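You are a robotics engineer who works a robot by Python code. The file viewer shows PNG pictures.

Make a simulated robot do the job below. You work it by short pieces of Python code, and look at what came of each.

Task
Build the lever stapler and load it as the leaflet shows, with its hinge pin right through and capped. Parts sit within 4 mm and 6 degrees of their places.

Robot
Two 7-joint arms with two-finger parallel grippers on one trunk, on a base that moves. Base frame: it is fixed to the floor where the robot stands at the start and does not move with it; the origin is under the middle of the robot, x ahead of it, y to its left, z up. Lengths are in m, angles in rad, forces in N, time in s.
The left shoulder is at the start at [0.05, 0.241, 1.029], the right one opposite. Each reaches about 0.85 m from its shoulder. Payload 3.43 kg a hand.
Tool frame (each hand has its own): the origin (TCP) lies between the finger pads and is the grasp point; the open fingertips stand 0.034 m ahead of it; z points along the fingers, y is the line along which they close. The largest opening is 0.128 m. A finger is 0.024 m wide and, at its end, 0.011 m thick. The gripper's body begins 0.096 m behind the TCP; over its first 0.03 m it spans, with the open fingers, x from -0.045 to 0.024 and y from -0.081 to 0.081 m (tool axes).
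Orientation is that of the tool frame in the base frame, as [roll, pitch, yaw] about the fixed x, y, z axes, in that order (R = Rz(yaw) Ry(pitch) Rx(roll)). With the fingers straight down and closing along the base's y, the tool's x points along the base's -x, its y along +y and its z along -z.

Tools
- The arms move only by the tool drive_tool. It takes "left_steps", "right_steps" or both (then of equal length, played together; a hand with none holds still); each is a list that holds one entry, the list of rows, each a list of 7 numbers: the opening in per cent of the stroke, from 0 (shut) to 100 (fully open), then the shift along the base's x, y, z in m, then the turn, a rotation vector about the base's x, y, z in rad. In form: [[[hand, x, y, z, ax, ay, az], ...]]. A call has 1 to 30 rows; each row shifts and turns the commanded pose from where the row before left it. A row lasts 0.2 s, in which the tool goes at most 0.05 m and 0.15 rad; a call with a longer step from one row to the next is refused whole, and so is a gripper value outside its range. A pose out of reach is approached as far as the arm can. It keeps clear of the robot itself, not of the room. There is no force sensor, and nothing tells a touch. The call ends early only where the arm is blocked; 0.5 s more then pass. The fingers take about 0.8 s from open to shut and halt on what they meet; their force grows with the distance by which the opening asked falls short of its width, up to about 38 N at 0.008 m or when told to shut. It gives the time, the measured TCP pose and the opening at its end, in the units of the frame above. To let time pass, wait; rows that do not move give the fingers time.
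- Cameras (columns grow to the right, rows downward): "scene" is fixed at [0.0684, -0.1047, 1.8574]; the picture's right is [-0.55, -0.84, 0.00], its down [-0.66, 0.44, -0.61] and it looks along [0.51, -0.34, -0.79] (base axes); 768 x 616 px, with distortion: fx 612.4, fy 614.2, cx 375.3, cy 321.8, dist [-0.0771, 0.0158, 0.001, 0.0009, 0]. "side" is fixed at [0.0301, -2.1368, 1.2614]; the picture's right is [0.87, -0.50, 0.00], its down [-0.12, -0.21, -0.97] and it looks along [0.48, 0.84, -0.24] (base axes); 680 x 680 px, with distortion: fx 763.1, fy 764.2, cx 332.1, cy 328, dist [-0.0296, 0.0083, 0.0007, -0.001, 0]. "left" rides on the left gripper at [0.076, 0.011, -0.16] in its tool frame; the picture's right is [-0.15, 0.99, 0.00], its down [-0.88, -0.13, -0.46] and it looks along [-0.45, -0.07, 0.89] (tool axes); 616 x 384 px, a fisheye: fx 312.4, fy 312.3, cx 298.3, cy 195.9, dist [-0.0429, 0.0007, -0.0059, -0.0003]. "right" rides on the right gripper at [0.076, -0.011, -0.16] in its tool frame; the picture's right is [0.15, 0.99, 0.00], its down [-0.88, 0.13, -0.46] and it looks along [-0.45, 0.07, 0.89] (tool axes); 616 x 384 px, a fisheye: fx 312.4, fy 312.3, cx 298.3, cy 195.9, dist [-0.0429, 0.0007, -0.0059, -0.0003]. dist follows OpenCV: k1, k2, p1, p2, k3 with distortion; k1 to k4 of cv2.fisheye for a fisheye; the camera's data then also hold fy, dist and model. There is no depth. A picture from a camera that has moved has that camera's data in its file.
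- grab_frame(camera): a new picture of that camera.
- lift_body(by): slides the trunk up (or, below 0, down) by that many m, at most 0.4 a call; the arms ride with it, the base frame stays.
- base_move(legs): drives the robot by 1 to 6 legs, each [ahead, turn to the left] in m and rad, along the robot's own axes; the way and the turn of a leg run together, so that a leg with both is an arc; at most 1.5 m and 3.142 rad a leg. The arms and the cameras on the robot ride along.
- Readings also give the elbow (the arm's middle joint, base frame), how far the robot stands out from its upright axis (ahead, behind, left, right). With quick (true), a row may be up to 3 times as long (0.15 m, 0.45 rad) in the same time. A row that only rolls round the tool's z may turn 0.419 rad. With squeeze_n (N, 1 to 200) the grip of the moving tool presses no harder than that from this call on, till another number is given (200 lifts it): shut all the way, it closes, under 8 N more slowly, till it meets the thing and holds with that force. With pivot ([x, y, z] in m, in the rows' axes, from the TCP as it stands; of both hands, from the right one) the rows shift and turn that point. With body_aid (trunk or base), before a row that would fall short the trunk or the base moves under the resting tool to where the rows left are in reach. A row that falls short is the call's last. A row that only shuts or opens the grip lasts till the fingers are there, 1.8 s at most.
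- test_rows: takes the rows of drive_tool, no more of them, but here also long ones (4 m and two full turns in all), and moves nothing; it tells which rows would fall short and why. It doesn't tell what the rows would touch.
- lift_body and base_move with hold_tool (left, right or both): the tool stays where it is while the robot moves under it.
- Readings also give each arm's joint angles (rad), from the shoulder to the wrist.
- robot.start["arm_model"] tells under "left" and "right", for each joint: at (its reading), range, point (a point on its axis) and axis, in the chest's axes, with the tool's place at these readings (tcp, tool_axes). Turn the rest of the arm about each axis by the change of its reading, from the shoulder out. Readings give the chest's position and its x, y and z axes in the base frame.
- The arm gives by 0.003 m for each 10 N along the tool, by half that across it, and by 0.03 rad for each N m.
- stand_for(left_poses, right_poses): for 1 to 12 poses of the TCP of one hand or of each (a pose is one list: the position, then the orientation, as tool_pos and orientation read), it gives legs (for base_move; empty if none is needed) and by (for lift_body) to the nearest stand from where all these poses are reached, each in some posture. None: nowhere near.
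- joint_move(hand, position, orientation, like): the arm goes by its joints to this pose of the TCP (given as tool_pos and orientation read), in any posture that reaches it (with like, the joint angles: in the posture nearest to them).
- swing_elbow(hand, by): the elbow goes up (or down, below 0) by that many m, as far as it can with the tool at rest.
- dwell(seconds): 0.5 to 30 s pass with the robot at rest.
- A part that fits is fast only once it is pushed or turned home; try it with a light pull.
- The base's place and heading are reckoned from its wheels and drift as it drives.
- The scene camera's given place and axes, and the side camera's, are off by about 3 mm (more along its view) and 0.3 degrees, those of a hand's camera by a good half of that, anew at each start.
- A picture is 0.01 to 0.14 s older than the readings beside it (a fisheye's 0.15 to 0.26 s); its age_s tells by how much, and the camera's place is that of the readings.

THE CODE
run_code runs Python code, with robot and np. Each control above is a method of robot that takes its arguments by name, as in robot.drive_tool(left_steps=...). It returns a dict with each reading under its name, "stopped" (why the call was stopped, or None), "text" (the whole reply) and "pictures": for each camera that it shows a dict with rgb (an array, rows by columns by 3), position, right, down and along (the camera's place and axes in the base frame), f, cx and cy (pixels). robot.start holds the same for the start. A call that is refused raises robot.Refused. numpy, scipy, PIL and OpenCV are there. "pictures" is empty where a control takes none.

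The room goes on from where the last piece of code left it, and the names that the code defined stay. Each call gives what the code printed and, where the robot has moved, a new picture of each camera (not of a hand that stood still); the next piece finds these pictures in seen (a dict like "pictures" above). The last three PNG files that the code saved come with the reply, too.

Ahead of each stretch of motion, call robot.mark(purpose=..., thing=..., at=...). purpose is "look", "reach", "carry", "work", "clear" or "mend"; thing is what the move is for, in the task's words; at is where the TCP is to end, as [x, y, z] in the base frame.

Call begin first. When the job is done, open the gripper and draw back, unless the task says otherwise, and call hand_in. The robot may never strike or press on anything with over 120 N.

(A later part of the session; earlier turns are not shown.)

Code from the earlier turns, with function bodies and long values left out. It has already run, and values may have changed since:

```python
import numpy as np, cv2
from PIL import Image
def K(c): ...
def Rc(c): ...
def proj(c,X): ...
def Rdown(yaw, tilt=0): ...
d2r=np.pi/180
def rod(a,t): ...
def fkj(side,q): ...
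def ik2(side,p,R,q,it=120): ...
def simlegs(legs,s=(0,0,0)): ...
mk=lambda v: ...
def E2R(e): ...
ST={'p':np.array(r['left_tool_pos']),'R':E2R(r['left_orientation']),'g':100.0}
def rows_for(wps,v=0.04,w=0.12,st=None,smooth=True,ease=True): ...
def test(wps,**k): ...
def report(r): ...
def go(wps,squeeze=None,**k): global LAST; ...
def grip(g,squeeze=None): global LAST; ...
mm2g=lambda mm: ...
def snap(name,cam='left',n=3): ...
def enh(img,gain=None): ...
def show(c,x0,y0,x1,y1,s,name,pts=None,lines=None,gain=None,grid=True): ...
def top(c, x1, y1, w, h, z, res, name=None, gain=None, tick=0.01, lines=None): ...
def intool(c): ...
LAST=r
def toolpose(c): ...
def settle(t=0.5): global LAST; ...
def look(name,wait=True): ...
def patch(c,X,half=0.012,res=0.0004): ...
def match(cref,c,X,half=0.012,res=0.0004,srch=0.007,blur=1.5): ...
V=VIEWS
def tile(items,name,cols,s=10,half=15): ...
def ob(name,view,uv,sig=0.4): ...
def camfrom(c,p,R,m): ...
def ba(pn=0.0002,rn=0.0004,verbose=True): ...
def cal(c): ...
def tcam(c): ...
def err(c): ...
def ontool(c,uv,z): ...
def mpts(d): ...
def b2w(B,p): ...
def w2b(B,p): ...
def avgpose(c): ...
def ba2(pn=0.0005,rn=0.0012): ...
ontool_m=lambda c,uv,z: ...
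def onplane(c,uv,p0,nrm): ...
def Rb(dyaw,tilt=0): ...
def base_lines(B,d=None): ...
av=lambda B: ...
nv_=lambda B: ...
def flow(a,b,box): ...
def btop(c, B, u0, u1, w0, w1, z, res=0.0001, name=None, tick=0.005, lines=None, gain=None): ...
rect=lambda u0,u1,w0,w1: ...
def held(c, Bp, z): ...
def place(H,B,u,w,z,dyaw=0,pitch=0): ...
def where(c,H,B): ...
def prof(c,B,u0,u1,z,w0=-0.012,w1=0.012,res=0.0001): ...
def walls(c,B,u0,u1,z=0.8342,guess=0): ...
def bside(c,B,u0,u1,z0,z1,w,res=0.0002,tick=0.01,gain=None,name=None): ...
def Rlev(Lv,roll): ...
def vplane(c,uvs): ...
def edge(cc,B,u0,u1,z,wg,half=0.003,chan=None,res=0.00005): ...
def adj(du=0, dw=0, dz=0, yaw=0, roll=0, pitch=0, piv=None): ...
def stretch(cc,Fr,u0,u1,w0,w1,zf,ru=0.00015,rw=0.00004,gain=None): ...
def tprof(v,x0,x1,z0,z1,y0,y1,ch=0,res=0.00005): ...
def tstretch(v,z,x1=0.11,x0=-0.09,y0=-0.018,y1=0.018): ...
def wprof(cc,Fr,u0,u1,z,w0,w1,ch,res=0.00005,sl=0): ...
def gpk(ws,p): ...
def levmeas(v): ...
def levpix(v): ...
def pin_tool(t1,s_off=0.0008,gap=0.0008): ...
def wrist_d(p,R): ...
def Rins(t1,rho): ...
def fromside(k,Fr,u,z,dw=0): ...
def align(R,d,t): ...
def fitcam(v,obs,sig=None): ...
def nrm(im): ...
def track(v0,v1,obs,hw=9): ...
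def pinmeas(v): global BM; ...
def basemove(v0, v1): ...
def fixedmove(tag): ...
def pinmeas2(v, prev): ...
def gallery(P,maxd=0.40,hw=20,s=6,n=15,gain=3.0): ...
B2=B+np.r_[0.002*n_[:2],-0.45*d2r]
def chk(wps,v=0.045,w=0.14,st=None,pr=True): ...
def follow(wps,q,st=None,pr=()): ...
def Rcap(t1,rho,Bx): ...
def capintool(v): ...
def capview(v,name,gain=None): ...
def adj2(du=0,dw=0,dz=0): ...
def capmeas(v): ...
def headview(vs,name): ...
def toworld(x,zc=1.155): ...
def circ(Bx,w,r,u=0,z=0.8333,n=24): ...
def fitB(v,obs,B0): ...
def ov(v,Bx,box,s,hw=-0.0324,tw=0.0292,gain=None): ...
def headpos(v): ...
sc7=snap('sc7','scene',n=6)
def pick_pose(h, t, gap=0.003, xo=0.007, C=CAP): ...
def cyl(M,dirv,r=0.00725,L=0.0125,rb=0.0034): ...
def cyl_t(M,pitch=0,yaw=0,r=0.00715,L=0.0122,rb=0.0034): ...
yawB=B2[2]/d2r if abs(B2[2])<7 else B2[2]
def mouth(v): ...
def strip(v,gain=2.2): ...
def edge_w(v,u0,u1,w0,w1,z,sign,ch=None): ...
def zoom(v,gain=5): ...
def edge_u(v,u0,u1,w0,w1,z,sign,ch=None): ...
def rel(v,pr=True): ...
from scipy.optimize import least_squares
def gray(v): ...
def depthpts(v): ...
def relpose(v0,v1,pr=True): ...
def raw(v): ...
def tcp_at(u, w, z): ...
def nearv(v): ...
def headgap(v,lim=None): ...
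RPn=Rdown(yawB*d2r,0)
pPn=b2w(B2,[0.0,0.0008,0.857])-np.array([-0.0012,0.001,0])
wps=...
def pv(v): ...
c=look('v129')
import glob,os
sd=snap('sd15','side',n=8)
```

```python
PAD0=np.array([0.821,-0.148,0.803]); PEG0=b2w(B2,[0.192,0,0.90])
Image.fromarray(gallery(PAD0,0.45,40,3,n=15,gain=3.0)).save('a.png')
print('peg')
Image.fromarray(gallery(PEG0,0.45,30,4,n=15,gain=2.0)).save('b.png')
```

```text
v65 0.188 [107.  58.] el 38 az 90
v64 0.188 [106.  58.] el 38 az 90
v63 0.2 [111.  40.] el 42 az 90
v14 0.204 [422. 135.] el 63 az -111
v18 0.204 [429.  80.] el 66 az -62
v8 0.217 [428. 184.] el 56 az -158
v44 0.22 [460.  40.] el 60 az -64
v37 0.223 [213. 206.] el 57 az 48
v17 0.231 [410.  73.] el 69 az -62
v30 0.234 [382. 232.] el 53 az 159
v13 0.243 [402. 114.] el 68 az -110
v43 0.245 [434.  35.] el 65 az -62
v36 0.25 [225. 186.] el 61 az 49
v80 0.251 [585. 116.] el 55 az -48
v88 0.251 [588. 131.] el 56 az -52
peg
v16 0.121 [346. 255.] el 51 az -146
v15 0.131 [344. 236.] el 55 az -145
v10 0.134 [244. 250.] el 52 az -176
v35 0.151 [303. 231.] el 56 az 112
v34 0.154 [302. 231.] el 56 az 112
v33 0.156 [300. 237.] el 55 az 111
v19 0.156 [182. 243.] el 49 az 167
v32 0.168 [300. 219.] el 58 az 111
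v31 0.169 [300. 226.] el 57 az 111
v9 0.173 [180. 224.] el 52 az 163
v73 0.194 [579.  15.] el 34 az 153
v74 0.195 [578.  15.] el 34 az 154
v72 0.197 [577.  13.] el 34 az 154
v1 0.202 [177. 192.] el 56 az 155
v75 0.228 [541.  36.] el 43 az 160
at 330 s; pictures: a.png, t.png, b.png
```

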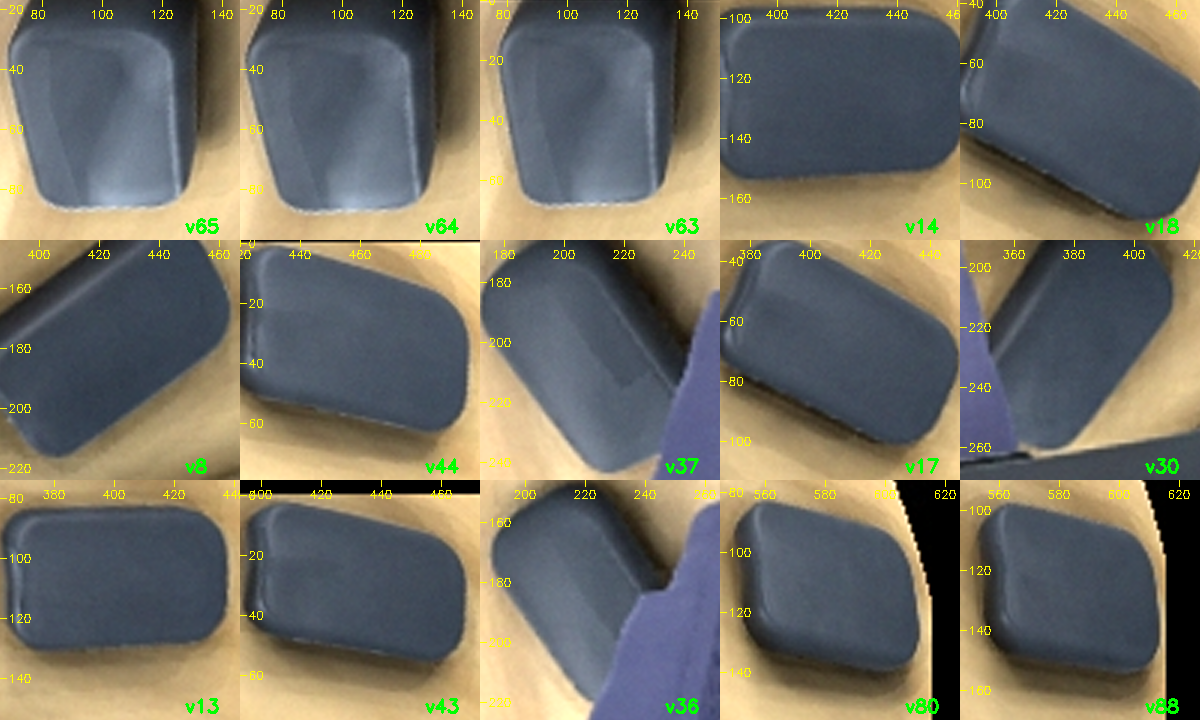

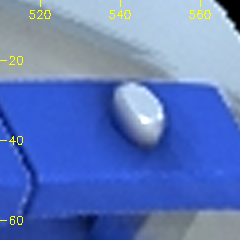

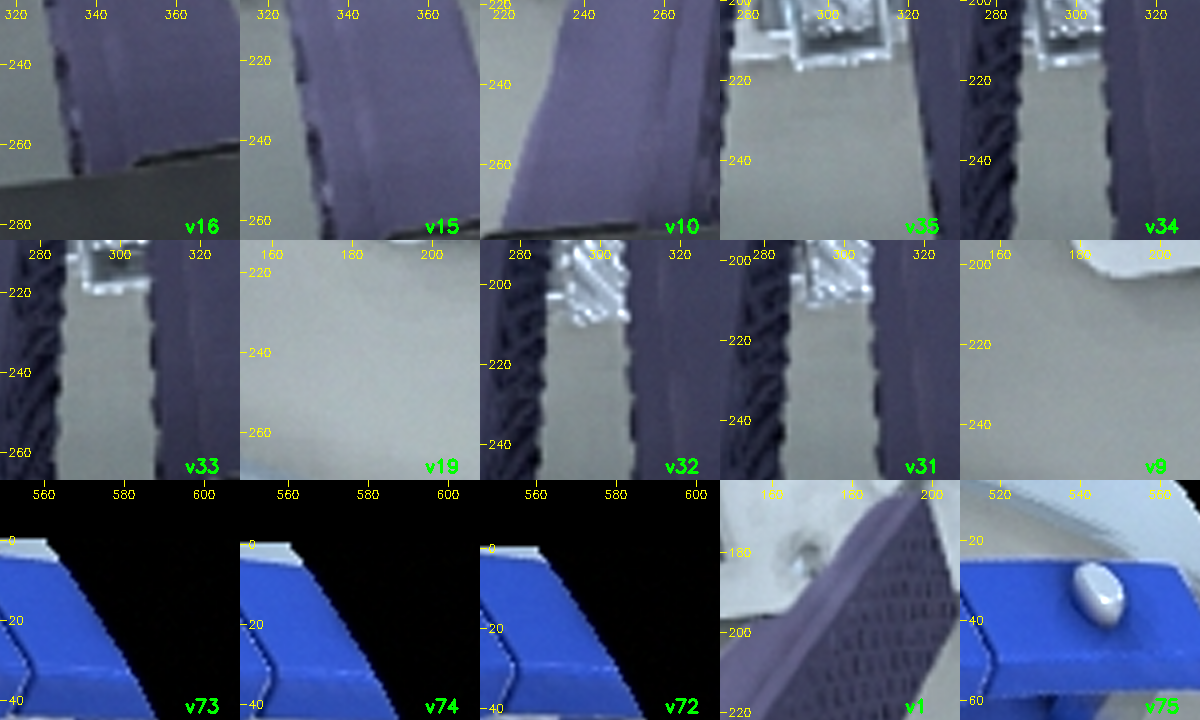

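```python
FP=np.array([0.821,-0.148,-75*d2r])
vs=['v14','v17','v8','v63','v37','v102','v116','v126']
ims=[]
for v in vs:
    im=btop(cal(v),FP,-0.042,0.042,-0.034,0.034,0.802,res=0.00022,gain=2.6,tick=0.01); cv2.putText(im,v,(300,300),0,0.6,(0,255,0),2); ims.append(im)
ims.append(ims[0]*0)
Image.fromarray(np.vstack([np.hstack(ims[i:i+3]) for i in (0,3,6)])).save('a.png')
ims=[]
for v in ['v75','v102','v111','v116','v126','v115']:
    im=btop(cal(v),B2,0.15,0.235,-0.03,0.03,0.895,res=0.00022,gain=2.0,tick=0.01); cv2.putText(im,v,(300,260),0,0.6,(0,255,0),2); ims.append(im)
Image.fromarray(np.vstack([np.hstack(ims[i:i+3]) for i in (0,3)])).save('b.png')
```

```text
at 330 s; pictures: a.png, b.png
```

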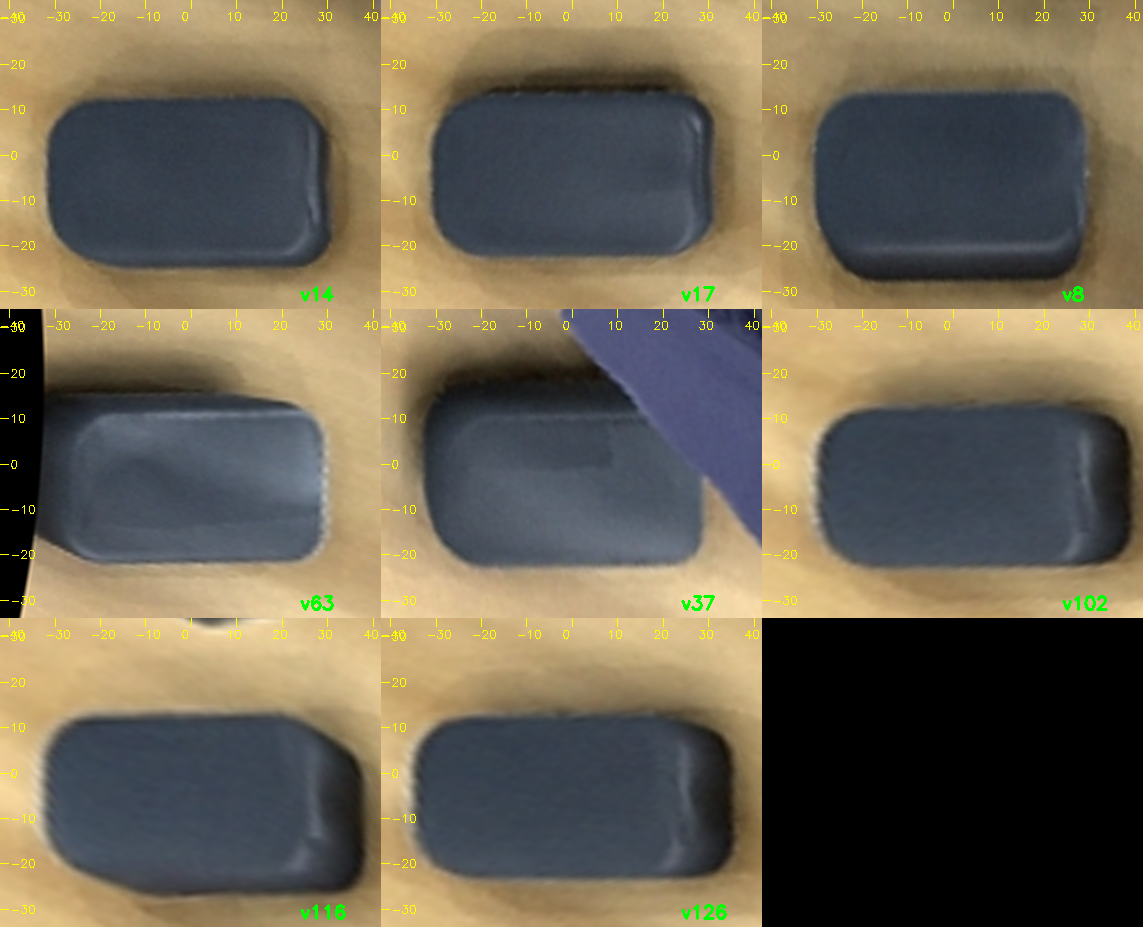

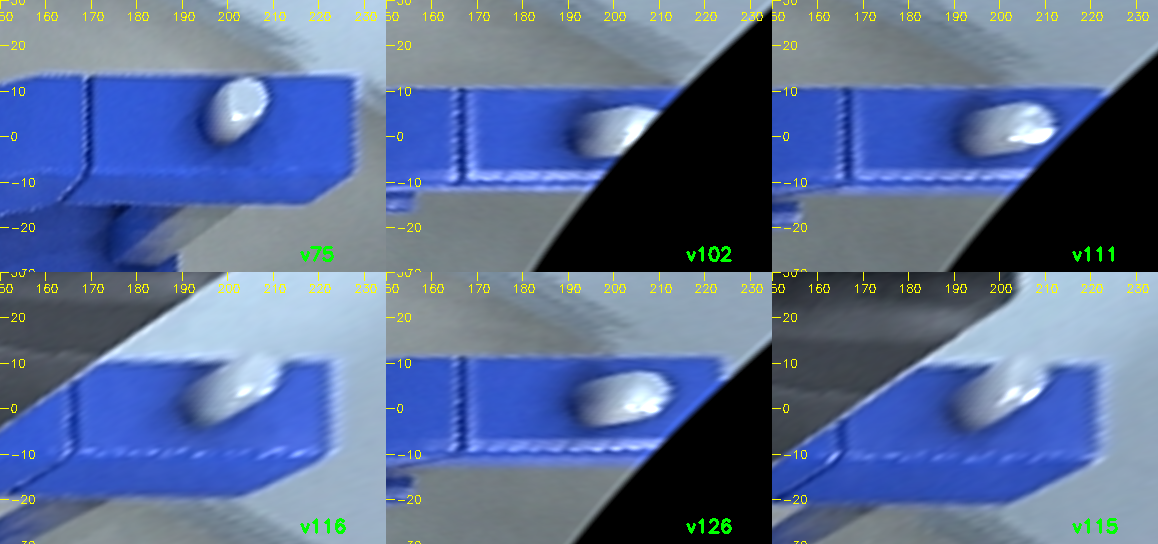

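```python
r1=snap('r1','right',n=6)
for k in ['s1','d1','s2','s3','sc1','r0']: print(k,V[k].get('model'),V[k]['rgb'].shape,np.round(V[k]['position'],2))
Image.fromarray(np.vstack([np.hstack([V['r0']['rgb'],r1['rgb']]),np.hstack([V['s1']['rgb'][:384,152:],V['s3']['rgb'][:384,152:]])])).save('a.png')
i1=show(sd,465,385,525,445,9,'t.png',gain=1.6,grid=False); i2=show(sd,518,405,578,465,9,'t.png',gain=1.6,grid=False); i3=show(sd,570,432,630,492,9,'t.png',gain=1.6,grid=False)
Image.fromarray(np.vstack([np.hstack([i1,i2]),np.hstack([i3,i3*0])])).save('b.png')
```

```text
s1 radial (616, 768, 3) [ 0.07 -0.1   1.86]
d1 radial (680, 680, 3) [ 0.03 -2.14  1.26]
s2 radial (616, 768, 3) [ 0.07 -0.1   1.86]
s3 radial (616, 768, 3) [ 0.07 -0.1   1.86]
sc1 radial (616, 768, 3) [ 0.07 -0.1   1.86]
r0 fisheye (384, 616, 3) [ 0.52 -1.01  1.37]
at 334 s; pictures: a.png, t.png, b.png
```

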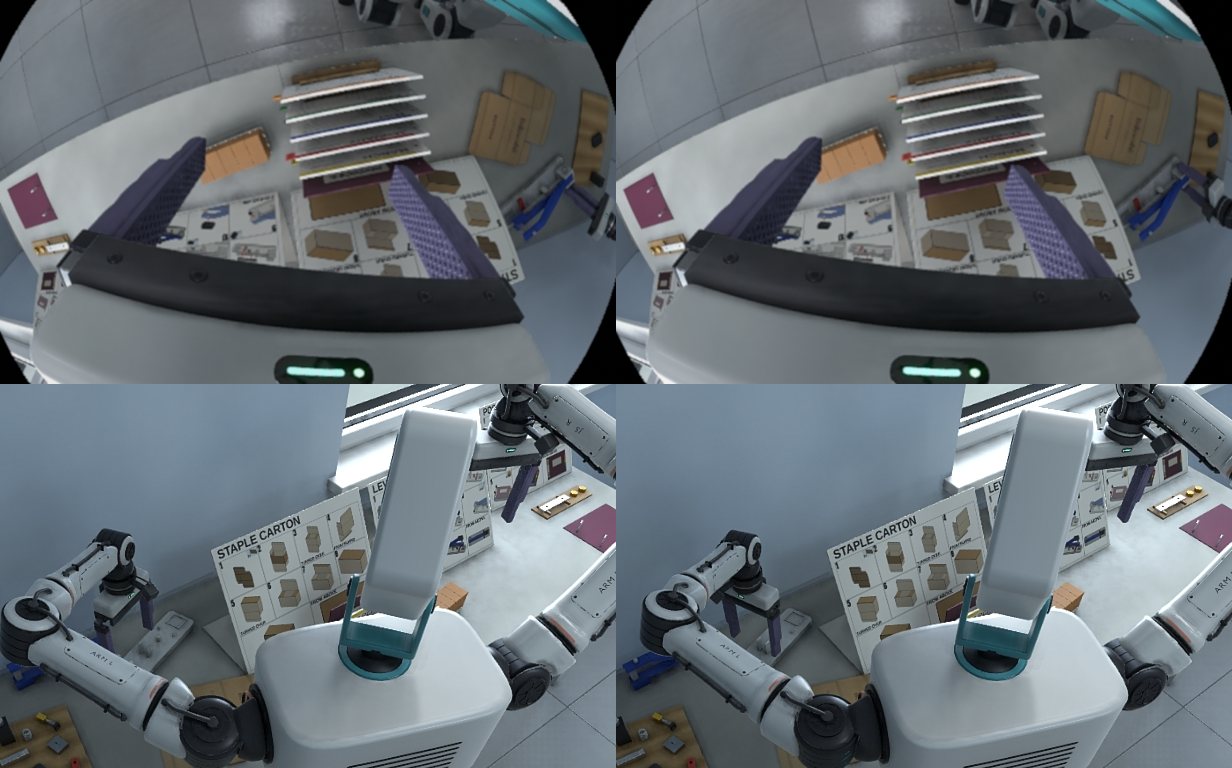

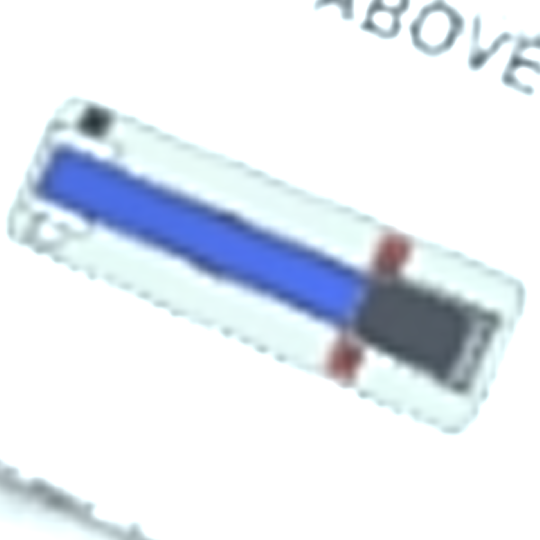

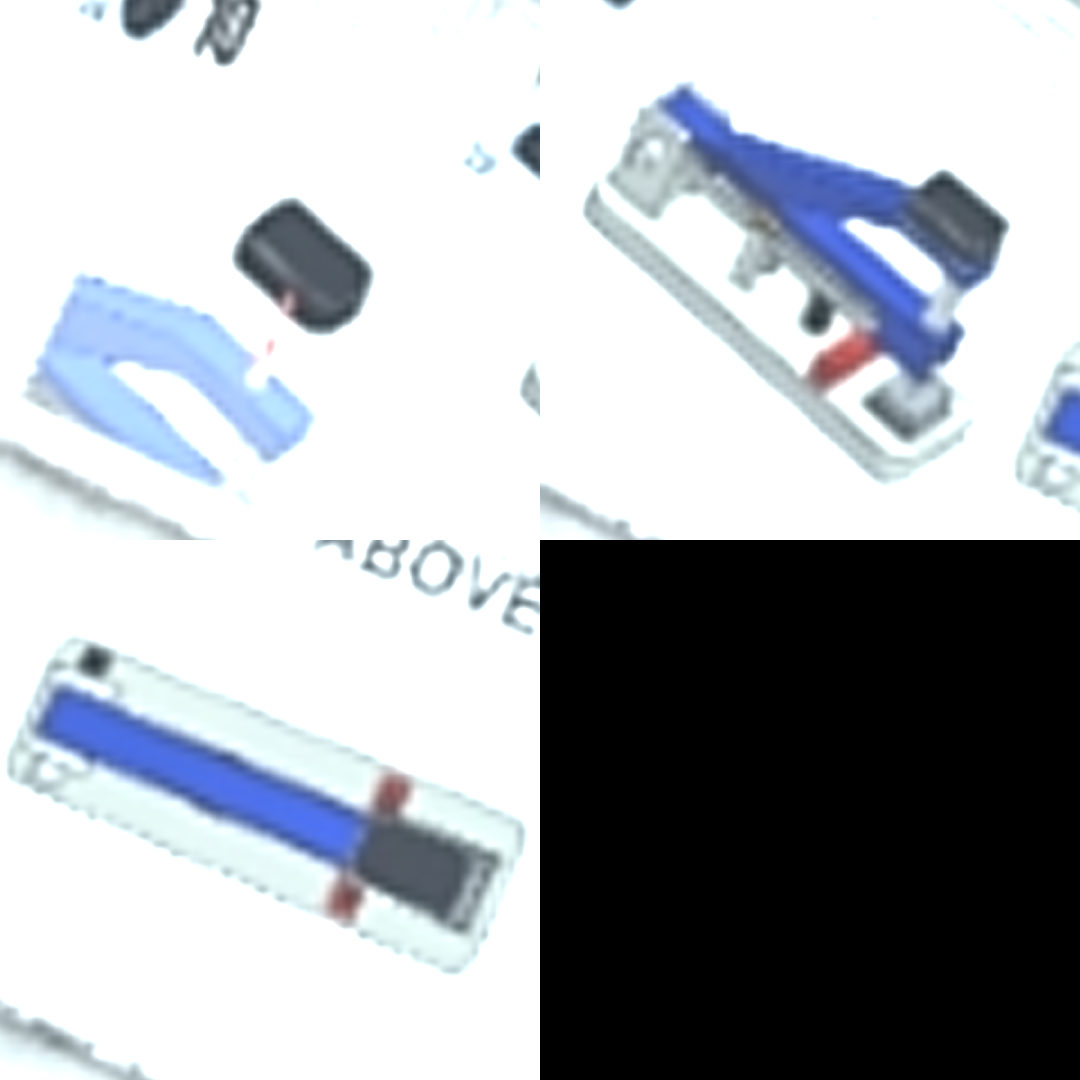

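```python
FP=np.r_[b2w(FP,[-0.0005,-0.0046,0])[:2],-75*d2r] if abs(FP[0]-0.821)<1e-9 else FP
print(FP)
ims=[]
for v in ['v14','v18','v8','v64','v13','v44']:
    k=cal(v); q=w2b(FP,k['position']); print(v,np.round(q*1000))
    im=btop(k,FP,-0.038,0.038,-0.026,0.026,0.802,res=0.00014,gain=3.6,tick=0.005); cv2.putText(im,v,(480,360),0,0.6,(0,255,0),2); ims.append(im)
Image.fromarray(np.vstack([np.hstack(ims[i:i+2]) for i in (0,2,4)])).save('a.png')
PADc=b2w(FP,[0,0,0.80])
TB=[]
for v in V:
    c=V[v]
    if c.get('model')!='fisheye' or not v.startswith('v'): continue
    k=cal(v); uv=proj(k,PADc)[0]; x=(PADc-k['position'])@Rc(k).T; q=w2b(FP,k['position']); q[2]-=0.80
    if x[2]>0 and 10<uv[0]<605 and 0<uv[1]<262: TB.append((v,np.round(q*1000).astype(int).tolist(),np.round(uv).astype(int).tolist()))
print(TB)
```

```text
[ 0.8164 -0.1487 -1.309 ]
v14 [ 77. -50. 984.]
v18 [ 83.  23. 989.]
v8 [  16. -116.  982.]
v64 [-142.   43.  920.]
v13 [  76.  -48. 1028.]
v44 [107.  26. 994.]
[('v0', [474, -225, 609], [513, 10]), ('v1', [335, -27, 268], [567, 126]), ('v7', [12, -115, 228], [397, 158]), ('v8', [16, -116, 182], [424, 177]), ('v9', [352, -33, 236], [584, 151]), ('v13', [76, -48, 228], [402, 107]), ('v14', [77, -50, 184], [421, 126]), ('v17', [80, 23, 219], [412, 68]), ('v18', [83, 23, 189], [430, 74]), ('v19', [359, -32, 217], [596, 157]), ('v29', [-80, -110, 225], [368, 203]), ('v30', [-82, -109, 190], [377, 227]), ('v36', [-66, 103, 222], [221, 187]), ('v37', [-65, 106, 190], [208, 206]), ('v43', [101, 27, 225], [433, 30]), ('v44', [107, 26, 194], [459, 34]), ('v63', [-143, 43, 137], [105, 37]), ('v64', [-142, 43, 120], [100, 54]), ('v65', [-142, 42, 120], [101, 53]), ('v67', [315, -121, 209], [125, 116]), ('v68', [314, -116, 211], [125, 120]), ('v69', [313, -112, 212], [125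, 122]), ('v70', [310, -100, 210], [124, 132]), ('v71', [305, -76, 210], [121, 149]), ('v72', [302, -65, 211], [122, 158]), ('v73', [301, -62, 209], [120, 160]), ('v74', [301, -63, 209], [120, 160]), ('v75', [311, -78, 255], [145, 158]), ('v76', [-270, -107, 50], [374, 147]), ('v77', [-270, -108, 30], [378, 168]), ('v78', [-270, -108, 30], [378, 168]), ('v79', [127, 75, 214], [579, 105]), ('v80', [127, 69, 209], [584, 111]), ('v81', [128, 68, 211], [583, 114]), ('v82', [128, 65, 212], [583, 117]), ('v83', [130, 67, 213], [585, 115]), ('v84', [128, 65, 212], [583, 117]), ('v85', [128, 63, 212], [583, 120]), ('v86', [131, 60, 212], [587, 125]), ('v87', [130, 59, 211], [586, 125]), ('v88', [130, 59, 211], [586, 125]), ('v89', [130, 59, 211], [586, 125]), ('v102', [215, -12, 218], [533, 112]), ('v103', [215, -17, 219], [531, 117]), ('v104', [216, -16, 220], [532, 116]), ('v105', [217, -17, 220], [532, 117]), ('v106', [216, -18, 220], [532, 118]), ('v107', [215, -19, 219], [531, 119]), ('v108', [216, -18, 219], [531, 119]), ('v108b', [216, -18, 219], [531, 119]), ('v109', [216, -20, 218], [532, 120]), ('v110', [216, -21, 218], [532, 121]), ('v111', [217, -23, 218], [532, 124]), ('v112', [218, -25, 219], [532, 127]), ('v113', [218, -25, 219], [532, 127]), ('v114', [217, -22, 219], [532, 123]), ('v115', [230, -114, 217], [515, 212]), ('v116', [229, -106, 218], [516, 205]), ('v117', [230, -104, 218], [517, 203]), ('v118', [214, -14, 219], [531, 114]), ('v119', [215, -16, 219], [532, 116]), ('v120', [218, -16, 218], [534, 117]), ('v121', [216, -18, 218], [532, 118]), ('v122', [215, -18, 218], [532, 119]), ('v123', [217, -22, 219], [532, 122]), ('v124', [217, -23, 217], [533, 124]), ('v125', [218, -25, 218], [532, 126]), ('v126', [217, -27, 218], [531, 127])]
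at 334 s; pictures: a.png
```

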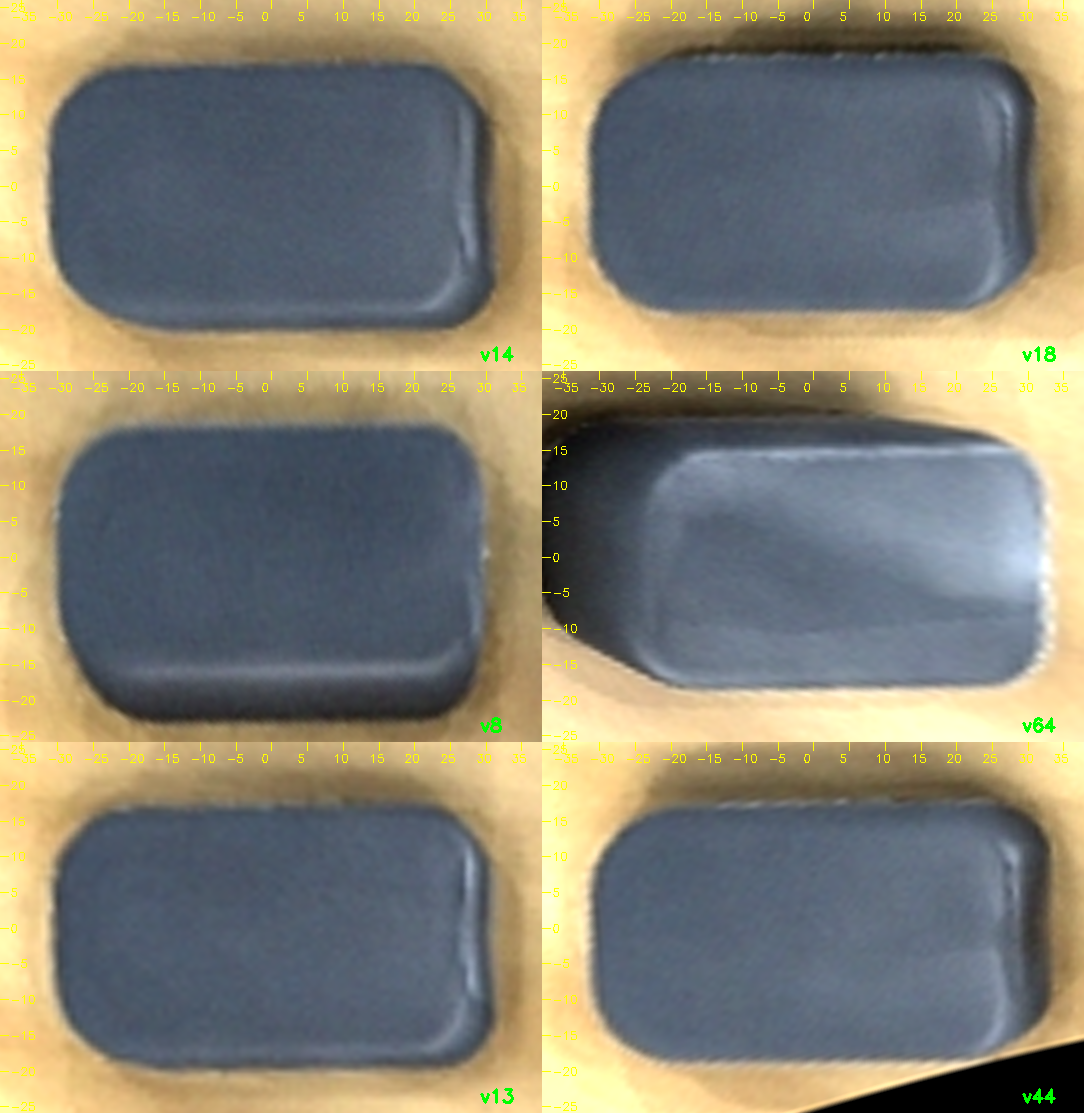

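```python
def padbox(F,L=0.060,W=0.035,z0=0.7885,z1=0.803,r=0.009):
    pts=[]
    for cx,cy,a0 in ((L/2-r,W/2-r,0),(-L/2+r,W/2-r,90),(-L/2+r,-W/2+r,180),(L/2-r,-W/2+r,270)):
        for a in np.linspace(a0,a0+90,5): pts.append((cx+r*np.cos(a*d2r),cy+r*np.sin(a*d2r)))
    pts.append(pts[0])
    return [[b2w(F,[x,y,z]) for x,y in pts] for z in (z0,z1)]
ims=[]
for v in ('v76','v77','v67','v116','v30','v36'):
    k=cal(v); uv=proj(k,b2w(FP,[0,0,0.796]))[0]; hw=36 if v not in('v30','v36') else 54; x0,y0=int(uv[0])-hw,int(uv[1])-hw*2//3
    s=540/(2*hw)
    ims.append(show(k,x0,y0,x0+2*hw,y0+hw*4//3,s,'t.png',gain=3.0,grid=False))
Image.fromarray(np.vstack([np.hstack(ims[i:i+2]) for i in (0,2,4)])).save('a.png')
uv=proj(sd,b2w(FP,[0,0,0.796]))[0]; print(uv)
i1=show(sd,200,295,240,320,14,'t.png',gain=1.5,grid=False); i2=show(sc7,165,375,205,410,10,'t.png',gain=3,grid=False)
Image.fromarray(np.hstack([i1,i2])).save('b.png')
```

```text
[223.9841 308.0515]
at 334 s; pictures: a.png, t.png, b.png
```

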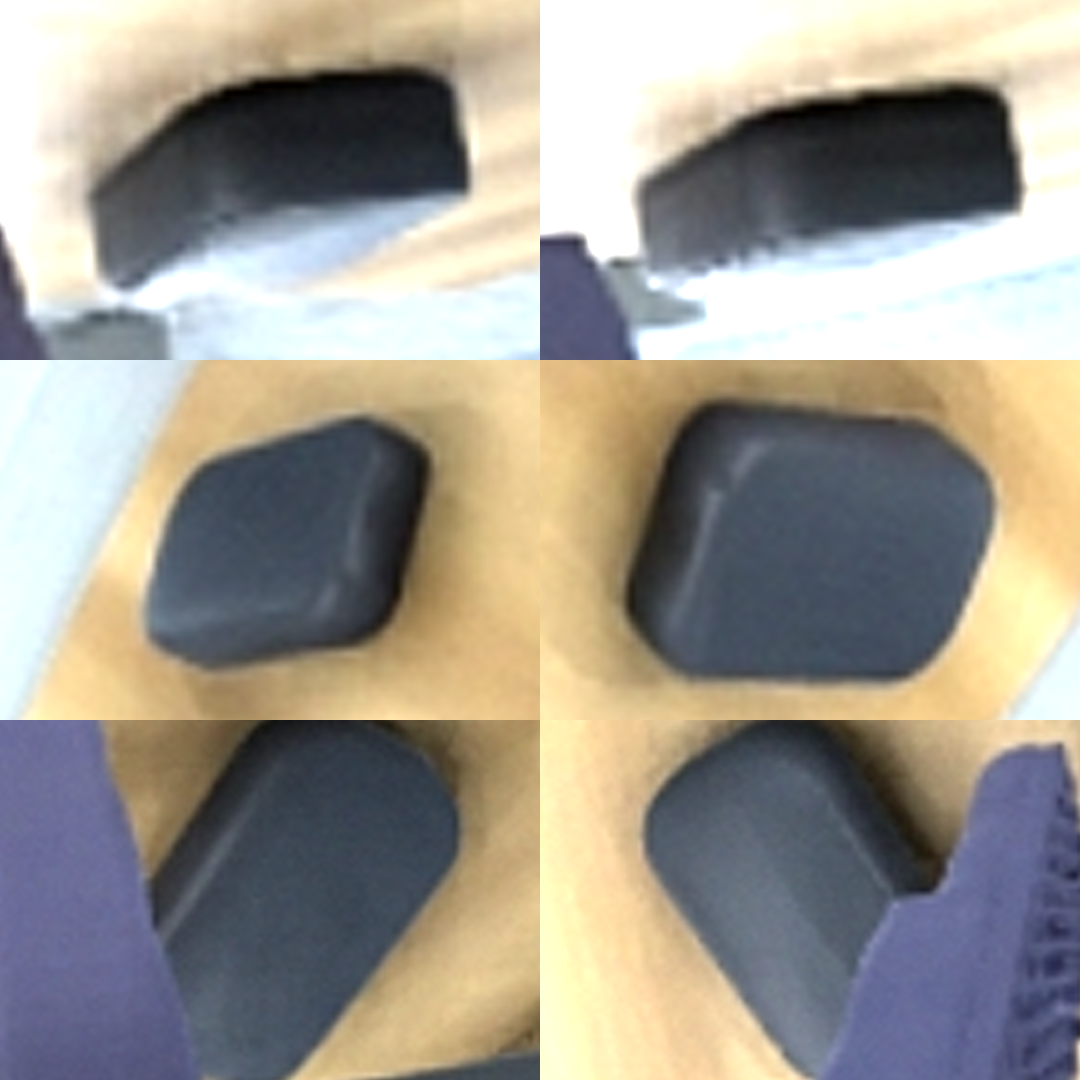

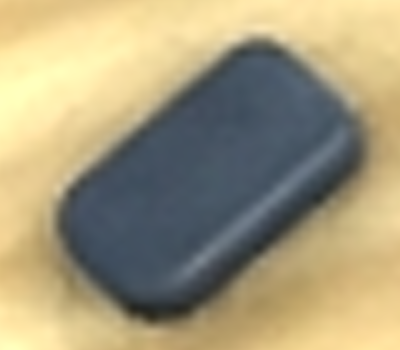

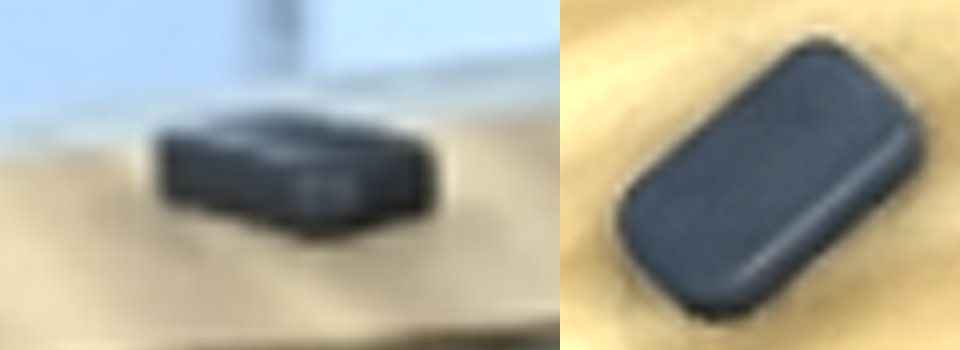

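```python
robot.mark(purpose='clear', thing='cap and hinge pin', at=[float(x) for x in ST['p']+[0,0,0.045]])
grip(mm2g(82),squeeze=200)
c=look('v130')
Image.fromarray(np.hstack([pv('v127'),pv('v130')])).save('b.png')
RPd=Rdown(-75*d2r,0)
pL=b2w(FP,[0.076,-0.004,0.862])
wps=[(ST['p']+[0,0,0.03],None,None),(ST['p']+[-0.008,0.02,0.045],None,None),((ST['p']+pL)/2+[0,0.01,0.035],Rdown(-70*d2r,0),mm2g(66)),(pL,RPd,mm2g(56))]
chk(wps,v=0.025)
robot.mark(purpose='reach', thing='pad', at=[float(x) for x in b2w(FP,[0,0,0.825])])
go(wps,v=0.025)
c=look('v131'); print(w2b(FP,cal('v131')['position']))
btop(cal('v131'),FP,-0.038,0.038,-0.026,0.026,0.798,res=0.00008,gain=3.6,tick=0.005,name='a.png');
```

```text
t 335.2 stop None p [ 0.889  -0.3566  0.8583] err mm [-2.   1.4  1.3] rot deg [-0.01 -0.11 -0.13] open 0.0824 q [1.199, 1.3, -1.3, 1.866, 1.452, -1.513, -0.169] el [0.6922, -0.1301, 1.1122]
v130 cam-tool [ 0.8894 -0.3567  0.8588] err mm [-1.6  1.3  1.8] rot [-0.01 -0.12 -0.02] open 0.0824
9 rows; wrist 0.369 0.396 | every row is in reach
t 338.3 stop None p [ 0.8289 -0.222   0.8629] err mm [-3.3  1.2  0.9] rot deg [-0.29 -0.23  0.02] open 0.0604 q [1.157, 1.754, -1.361, 1.984, 1.562, -1.354, -0.709] el [0.5757, -0.0697, 1.1592]
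v131 cam-tool [ 0.8304 -0.222   0.8627] err mm [-1.8  1.1  0.7] rot [-0.26 -0.08  0.17] open 0.0566
[-0.0014  0.0066  1.0199]
at 339 s; pictures: scene, left, side, b.png, a.png
```

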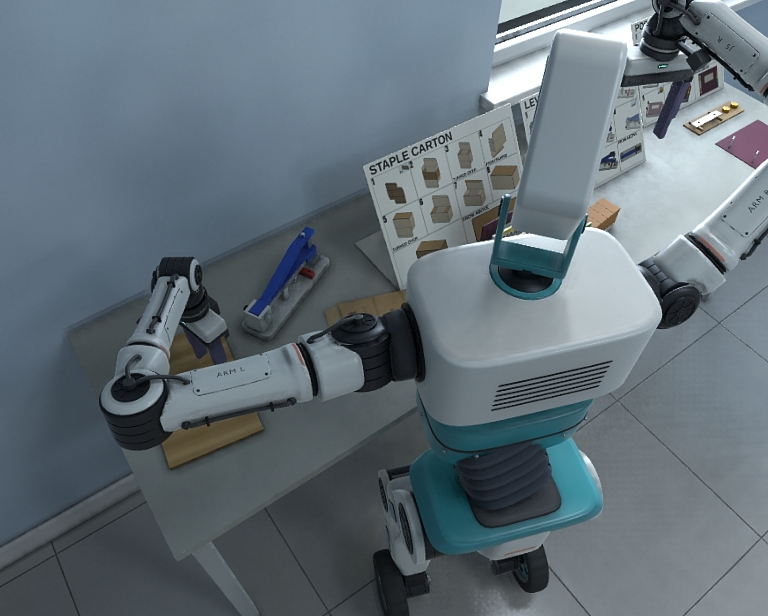

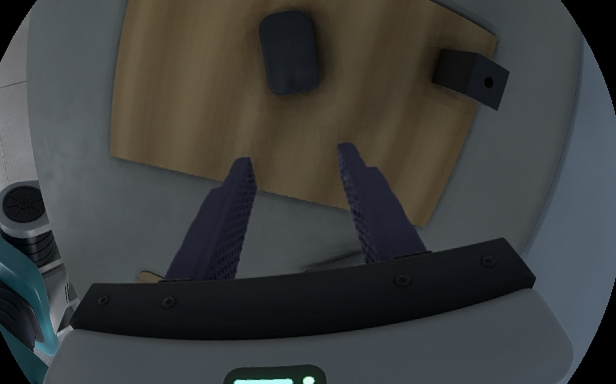

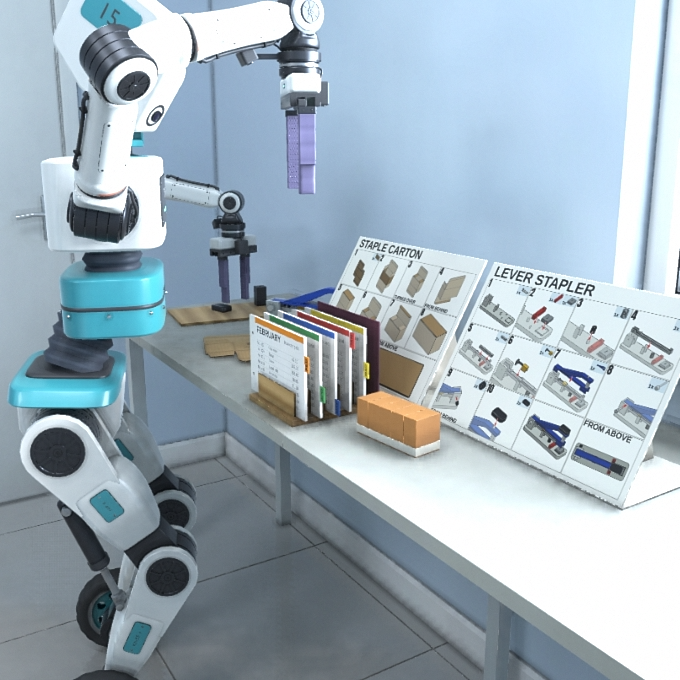

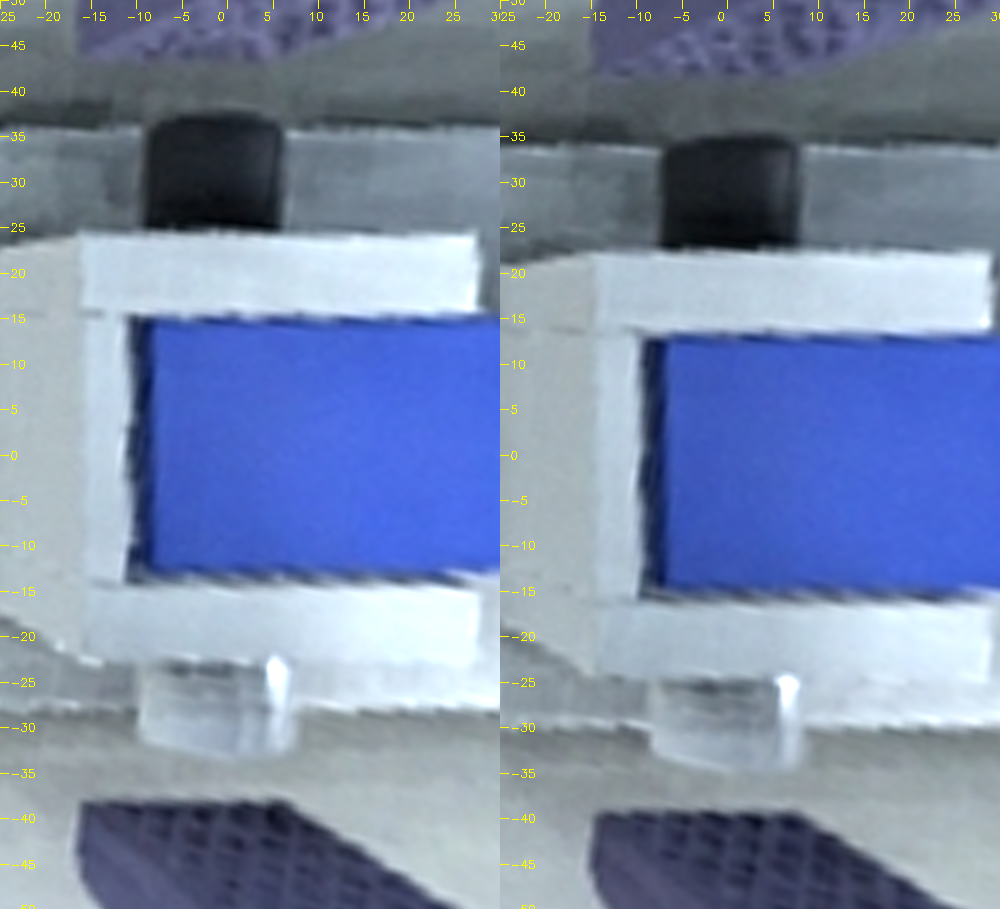

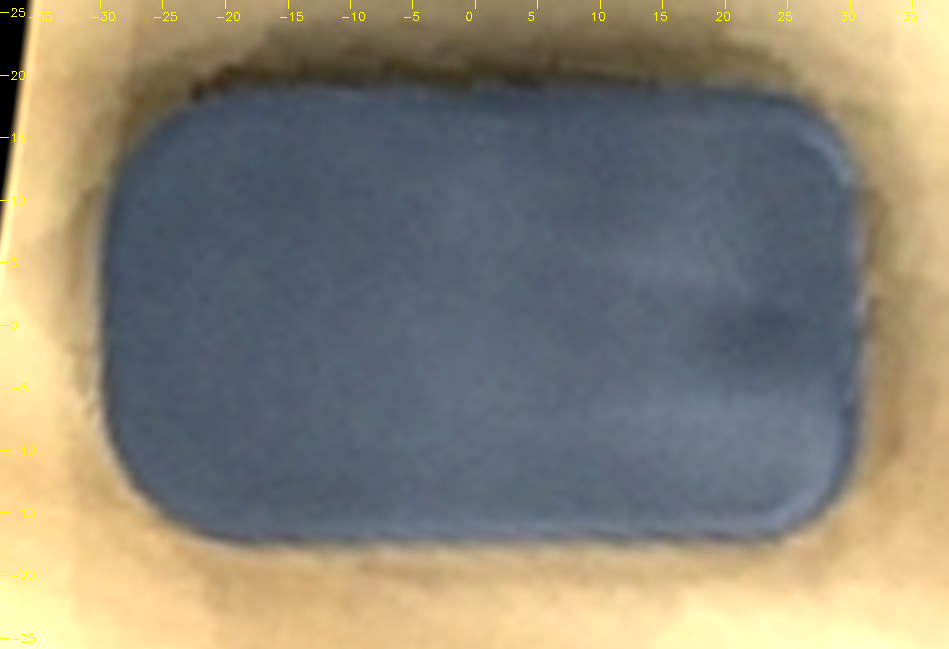

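```python
r2=snap('r2','right',n=10); sd=snap('sd16','side',n=14)
i1=show(r2,140,185,290,265,7,'t.png',gain=1.6,grid=False)
Image.fromarray(i1[::-1,::-1]).save('a.png')
def near(c,x0,y0,x1,y1,s,g=1.0):
    im=np.clip(c['f32'][y0:y1,x0:x1]*g,0,255).astype(np.uint8); return cv2.resize(im,None,fx=s,fy=s,interpolation=cv2.INTER_NEAREST)
Image.fromarray(np.hstack([near(sd,486,402,512,428,20),near(sd,602,456,628,482,20)])).save('b.png')
print(r2['position'],LAST['right_tool_pos'],LAST['right_orientation'],LAST['right_joint angles'],LAST['right_opening'])
```

```text
[ 0.5225 -1.0143  1.3736] [0.5976, -1.0302, 1.2138] [3.141, -0.001, 2.778] [-0.209, 2.354, 0.641, 1.571, -0.777, 1.82, -2.691] 0.128
at 339 s; pictures: t.png, a.png, b.png
```

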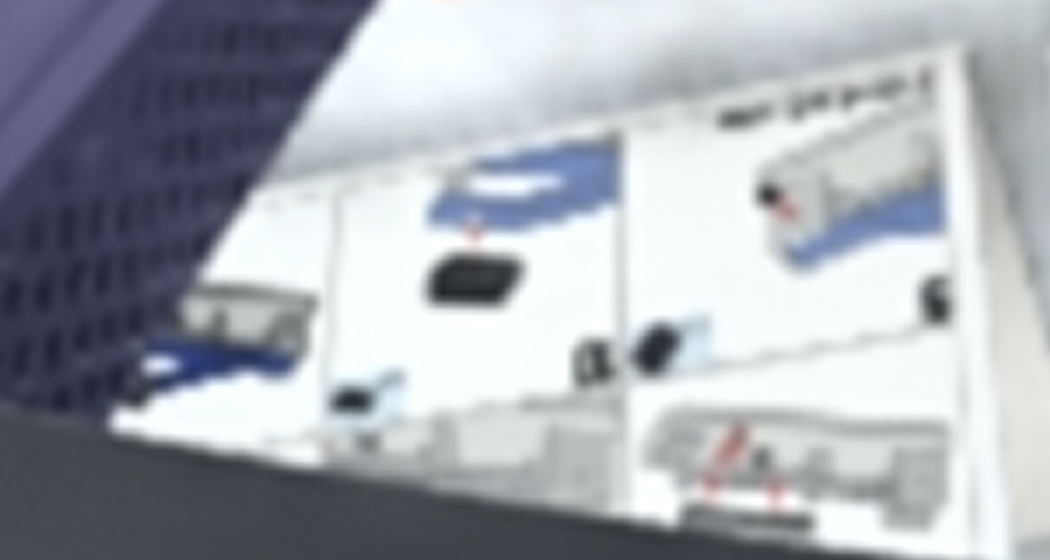

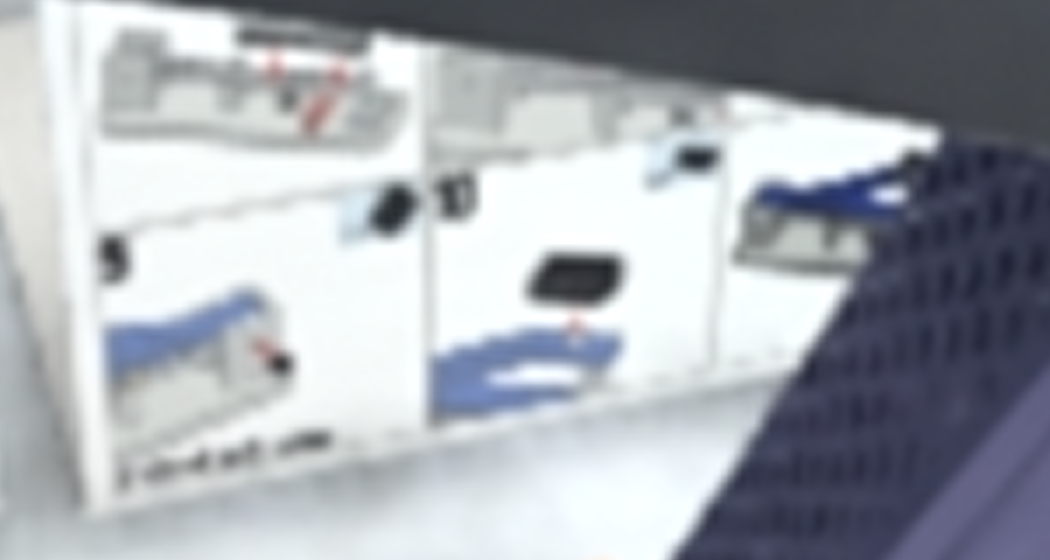

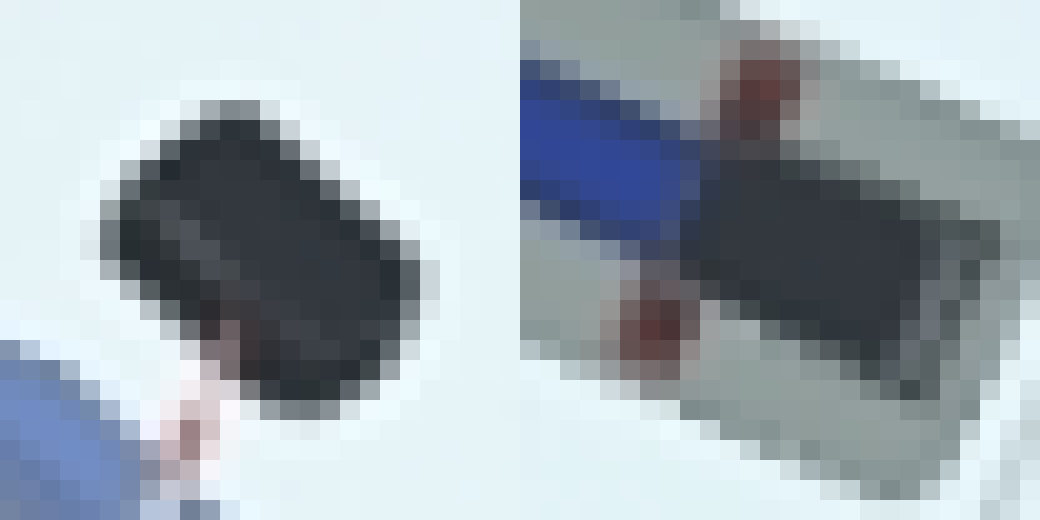

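```python
from scipy.spatial import ConvexHull
from scipy.ndimage import gaussian_filter
def padpts(L,W,H,ra,rb,re,crown,rbot=0.5):
    # x along the pad; ra: corner radius at +x, rb at -x ; re: top edge radius ; crown: rise of the top's middle
    P=[]
    for inset,z in [(rbot,0),(0,rbot)]+[(re*(1-np.cos(a)),H-re+re*np.sin(a)) for a in np.linspace(0,np.pi/2,5)]:
        for sx,r in ((1,ra),(-1,rb)):
            for sy in (1,-1):
                a=np.linspace(0,np.pi/2,9); rr=max(r-inset,0.1)
                P.append(np.c_[sx*(L/2-r+rr*np.cos(a)),sy*(W/2-r+rr*np.sin(a)),np.full(9,z)])
    P=np.vstack(P)
    gx,gy=np.meshgrid(np.linspace(-1,1,7),np.linspace(-1,1,7)); m=(gx**4+gy**4)<1.05
    T=np.c_[gx[m]*(L/2-re-2),gy[m]*(W/2-re-2),H+crown*(1-gx[m]**2)*(1-gy[m]**2)]
    return np.vstack([P,T])
def contour(c,x0,y0,x1,y1,ch=0,frac=0.5,s=8):
    im=c['f32'][y0:y1,x0:x1,ch]; up=cv2.resize(im,None,fx=s,fy=s,interpolation=cv2.INTER_CUBIC)
    return up
# sub-pixel outline of the real pad in the hand views (red channel: wood bright, pad dark)
def outline(v,uv0,rad,ch=0):
    im=V[v]['f32'][...,ch]; pts=[]
    for a in np.linspace(0,2*np.pi,90,endpoint=False):
        r=np.arange(3,rad,0.1); xs=uv0[0]+r*np.cos(a); ys=uv0[1]+r*np.sin(a)
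        pr=cv2.remap(im,xs[None].astype(np.float32),ys[None].astype(np.float32),cv2.INTER_CUBIC)[0]
        g=np.gradient(gaussian_filter(pr,4)); i=np.argmax(g); pts.append((xs[i],ys[i],g[i]))
    return np.array(pts)
def hulldist(P2,Q):
    h=ConvexHull(P2); return (Q@h.equations[:,:2].T+h.equations[:,2]).max(1)
vs=['v131','v14','v8','v102','v116','v67','v17','v43']
OB={}
for v in vs:
    k=cal(v); uv=proj(k,b2w(FP,[0,0,0.797]))[0]; ext=np.abs(proj(k,np.array(sum(padbox(FP),[])))-uv).max()
    o=outline(v,uv,ext*1.35+3)
    d0=hulldist(proj(k,np.array([b2w(FP,p*1e-3+[0,0,0.7885]) for p in padpts(61,36,14,8,12,3,1)])),o[:,:2]); OB[v]=o[(abs(d0)<3.5),:2]
def W3(P,dx,dy,yaw):
    F=np.r_[b2w(FP,[dx*1e-3,dy*1e-3,0])[:2],FP[2]+yaw*d2r]; return np.c_[F[0]+1e-3*(P[:,0]*np.cos(F[2])-P[:,1]*np.sin(F[2])),F[1]+1e-3*(P[:,0]*np.sin(F[2])+P[:,1]*np.cos(F[2])),0.7885+P[:,2]*1e-3]
def f(x):
    P=W3(padpts(*x[:7]),*x[7:10]); r=[]
    for i,v in enumerate(vs):
        r.append(hulldist(proj(cal(v),P)+x[10+2*i:12+2*i],OB[v]))
    return np.r_[np.concatenate(r),x[10:]*0.7]
s=least_squares(f,np.r_[61,36,14,8,12,3,1,0,0,0,np.zeros(2*len(vs))],loss='soft_l1',f_scale=0.3,diff_step=None,x_scale=1.0)
print('L W H r+ r- re crown dx dy yaw',np.round(s.x[:10],2),'med',np.median(abs(s.fun))); print(np.round(s.x[10:],1),[len(OB[v]) for v in vs])
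PADX=s.x[:10].copy()
```

```text
L W H r+ r- re crown dx dy yaw [60.79 36.7  13.7   8.83 12.55  4.19  1.27 -1.65  0.57  0.37] med 0.16979314661358558
[ 0.6  2.6  1.1 -0.8 -0.3  2.4 -0.  -0.8  1.2  0.3 -0.  -0.2  0.5 -0.8  0.9 -1.8] [67, 80, 90, 90, 90, 90, 74, 66]
at 339 s; pictures: none, as the robot has not moved
```

```python
im=sd['f32']
def outline2(c,uv0,rad,chs=(1,2),n=72):
    g_=c['f32'][...,list(chs)].mean(2).astype(np.float32); pts=[]
    for a in np.linspace(0,2*np.pi,n,endpoint=False):
        r=np.arange(2,rad,0.05); xs=uv0[0]+r*np.cos(a); ys=uv0[1]+r*np.sin(a)
        pr=cv2.remap(g_,xs[None].astype(np.float32),ys[None].astype(np.float32),cv2.INTER_CUBIC)[0]
        i=np.argmax(pr>140); pts.append((xs[i],ys[i],a))
    return np.array(pts)
o=outline2(sd,(498.7,414.3),12)
keep=~((o[:,2]>95*d2r)&(o[:,2]<135*d2r)); Q=o[keep,:2]
# local directions of the leaflet's page in the side picture, from the cell's lines
show(sd,455,365,545,455,11,'a.png',gain=1.0)
def fit(ra,rb,az0,el0,fixed=False):
    P=padpts(PADX[0],PADX[1],PADX[2],ra,rb,PADX[5],PADX[6])-[0,0,7]
    def pj(x):
        az,el=x[0]*d2r,x[1]*d2r
        rt=np.array([-np.sin(az),np.cos(az),0]); up=np.array([-np.sin(el)*np.cos(az),-np.sin(el)*np.sin(az),np.cos(el)])
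        return np.c_[P@rt,-(P@up)]@(x[2]*np.array([EX,EY]))+x[3:5]
    def f(x): return np.r_[hulldist(pj(x),Q)-x[5],x[5]*1.0,(x[0]-az0)*0.05,(x[1]-el0)*0.05]
    s=least_squares(f,[az0,el0,0.25,498.7,414.3,0]); return s,pj
```

```text
at 339 s; pictures: a.png
```

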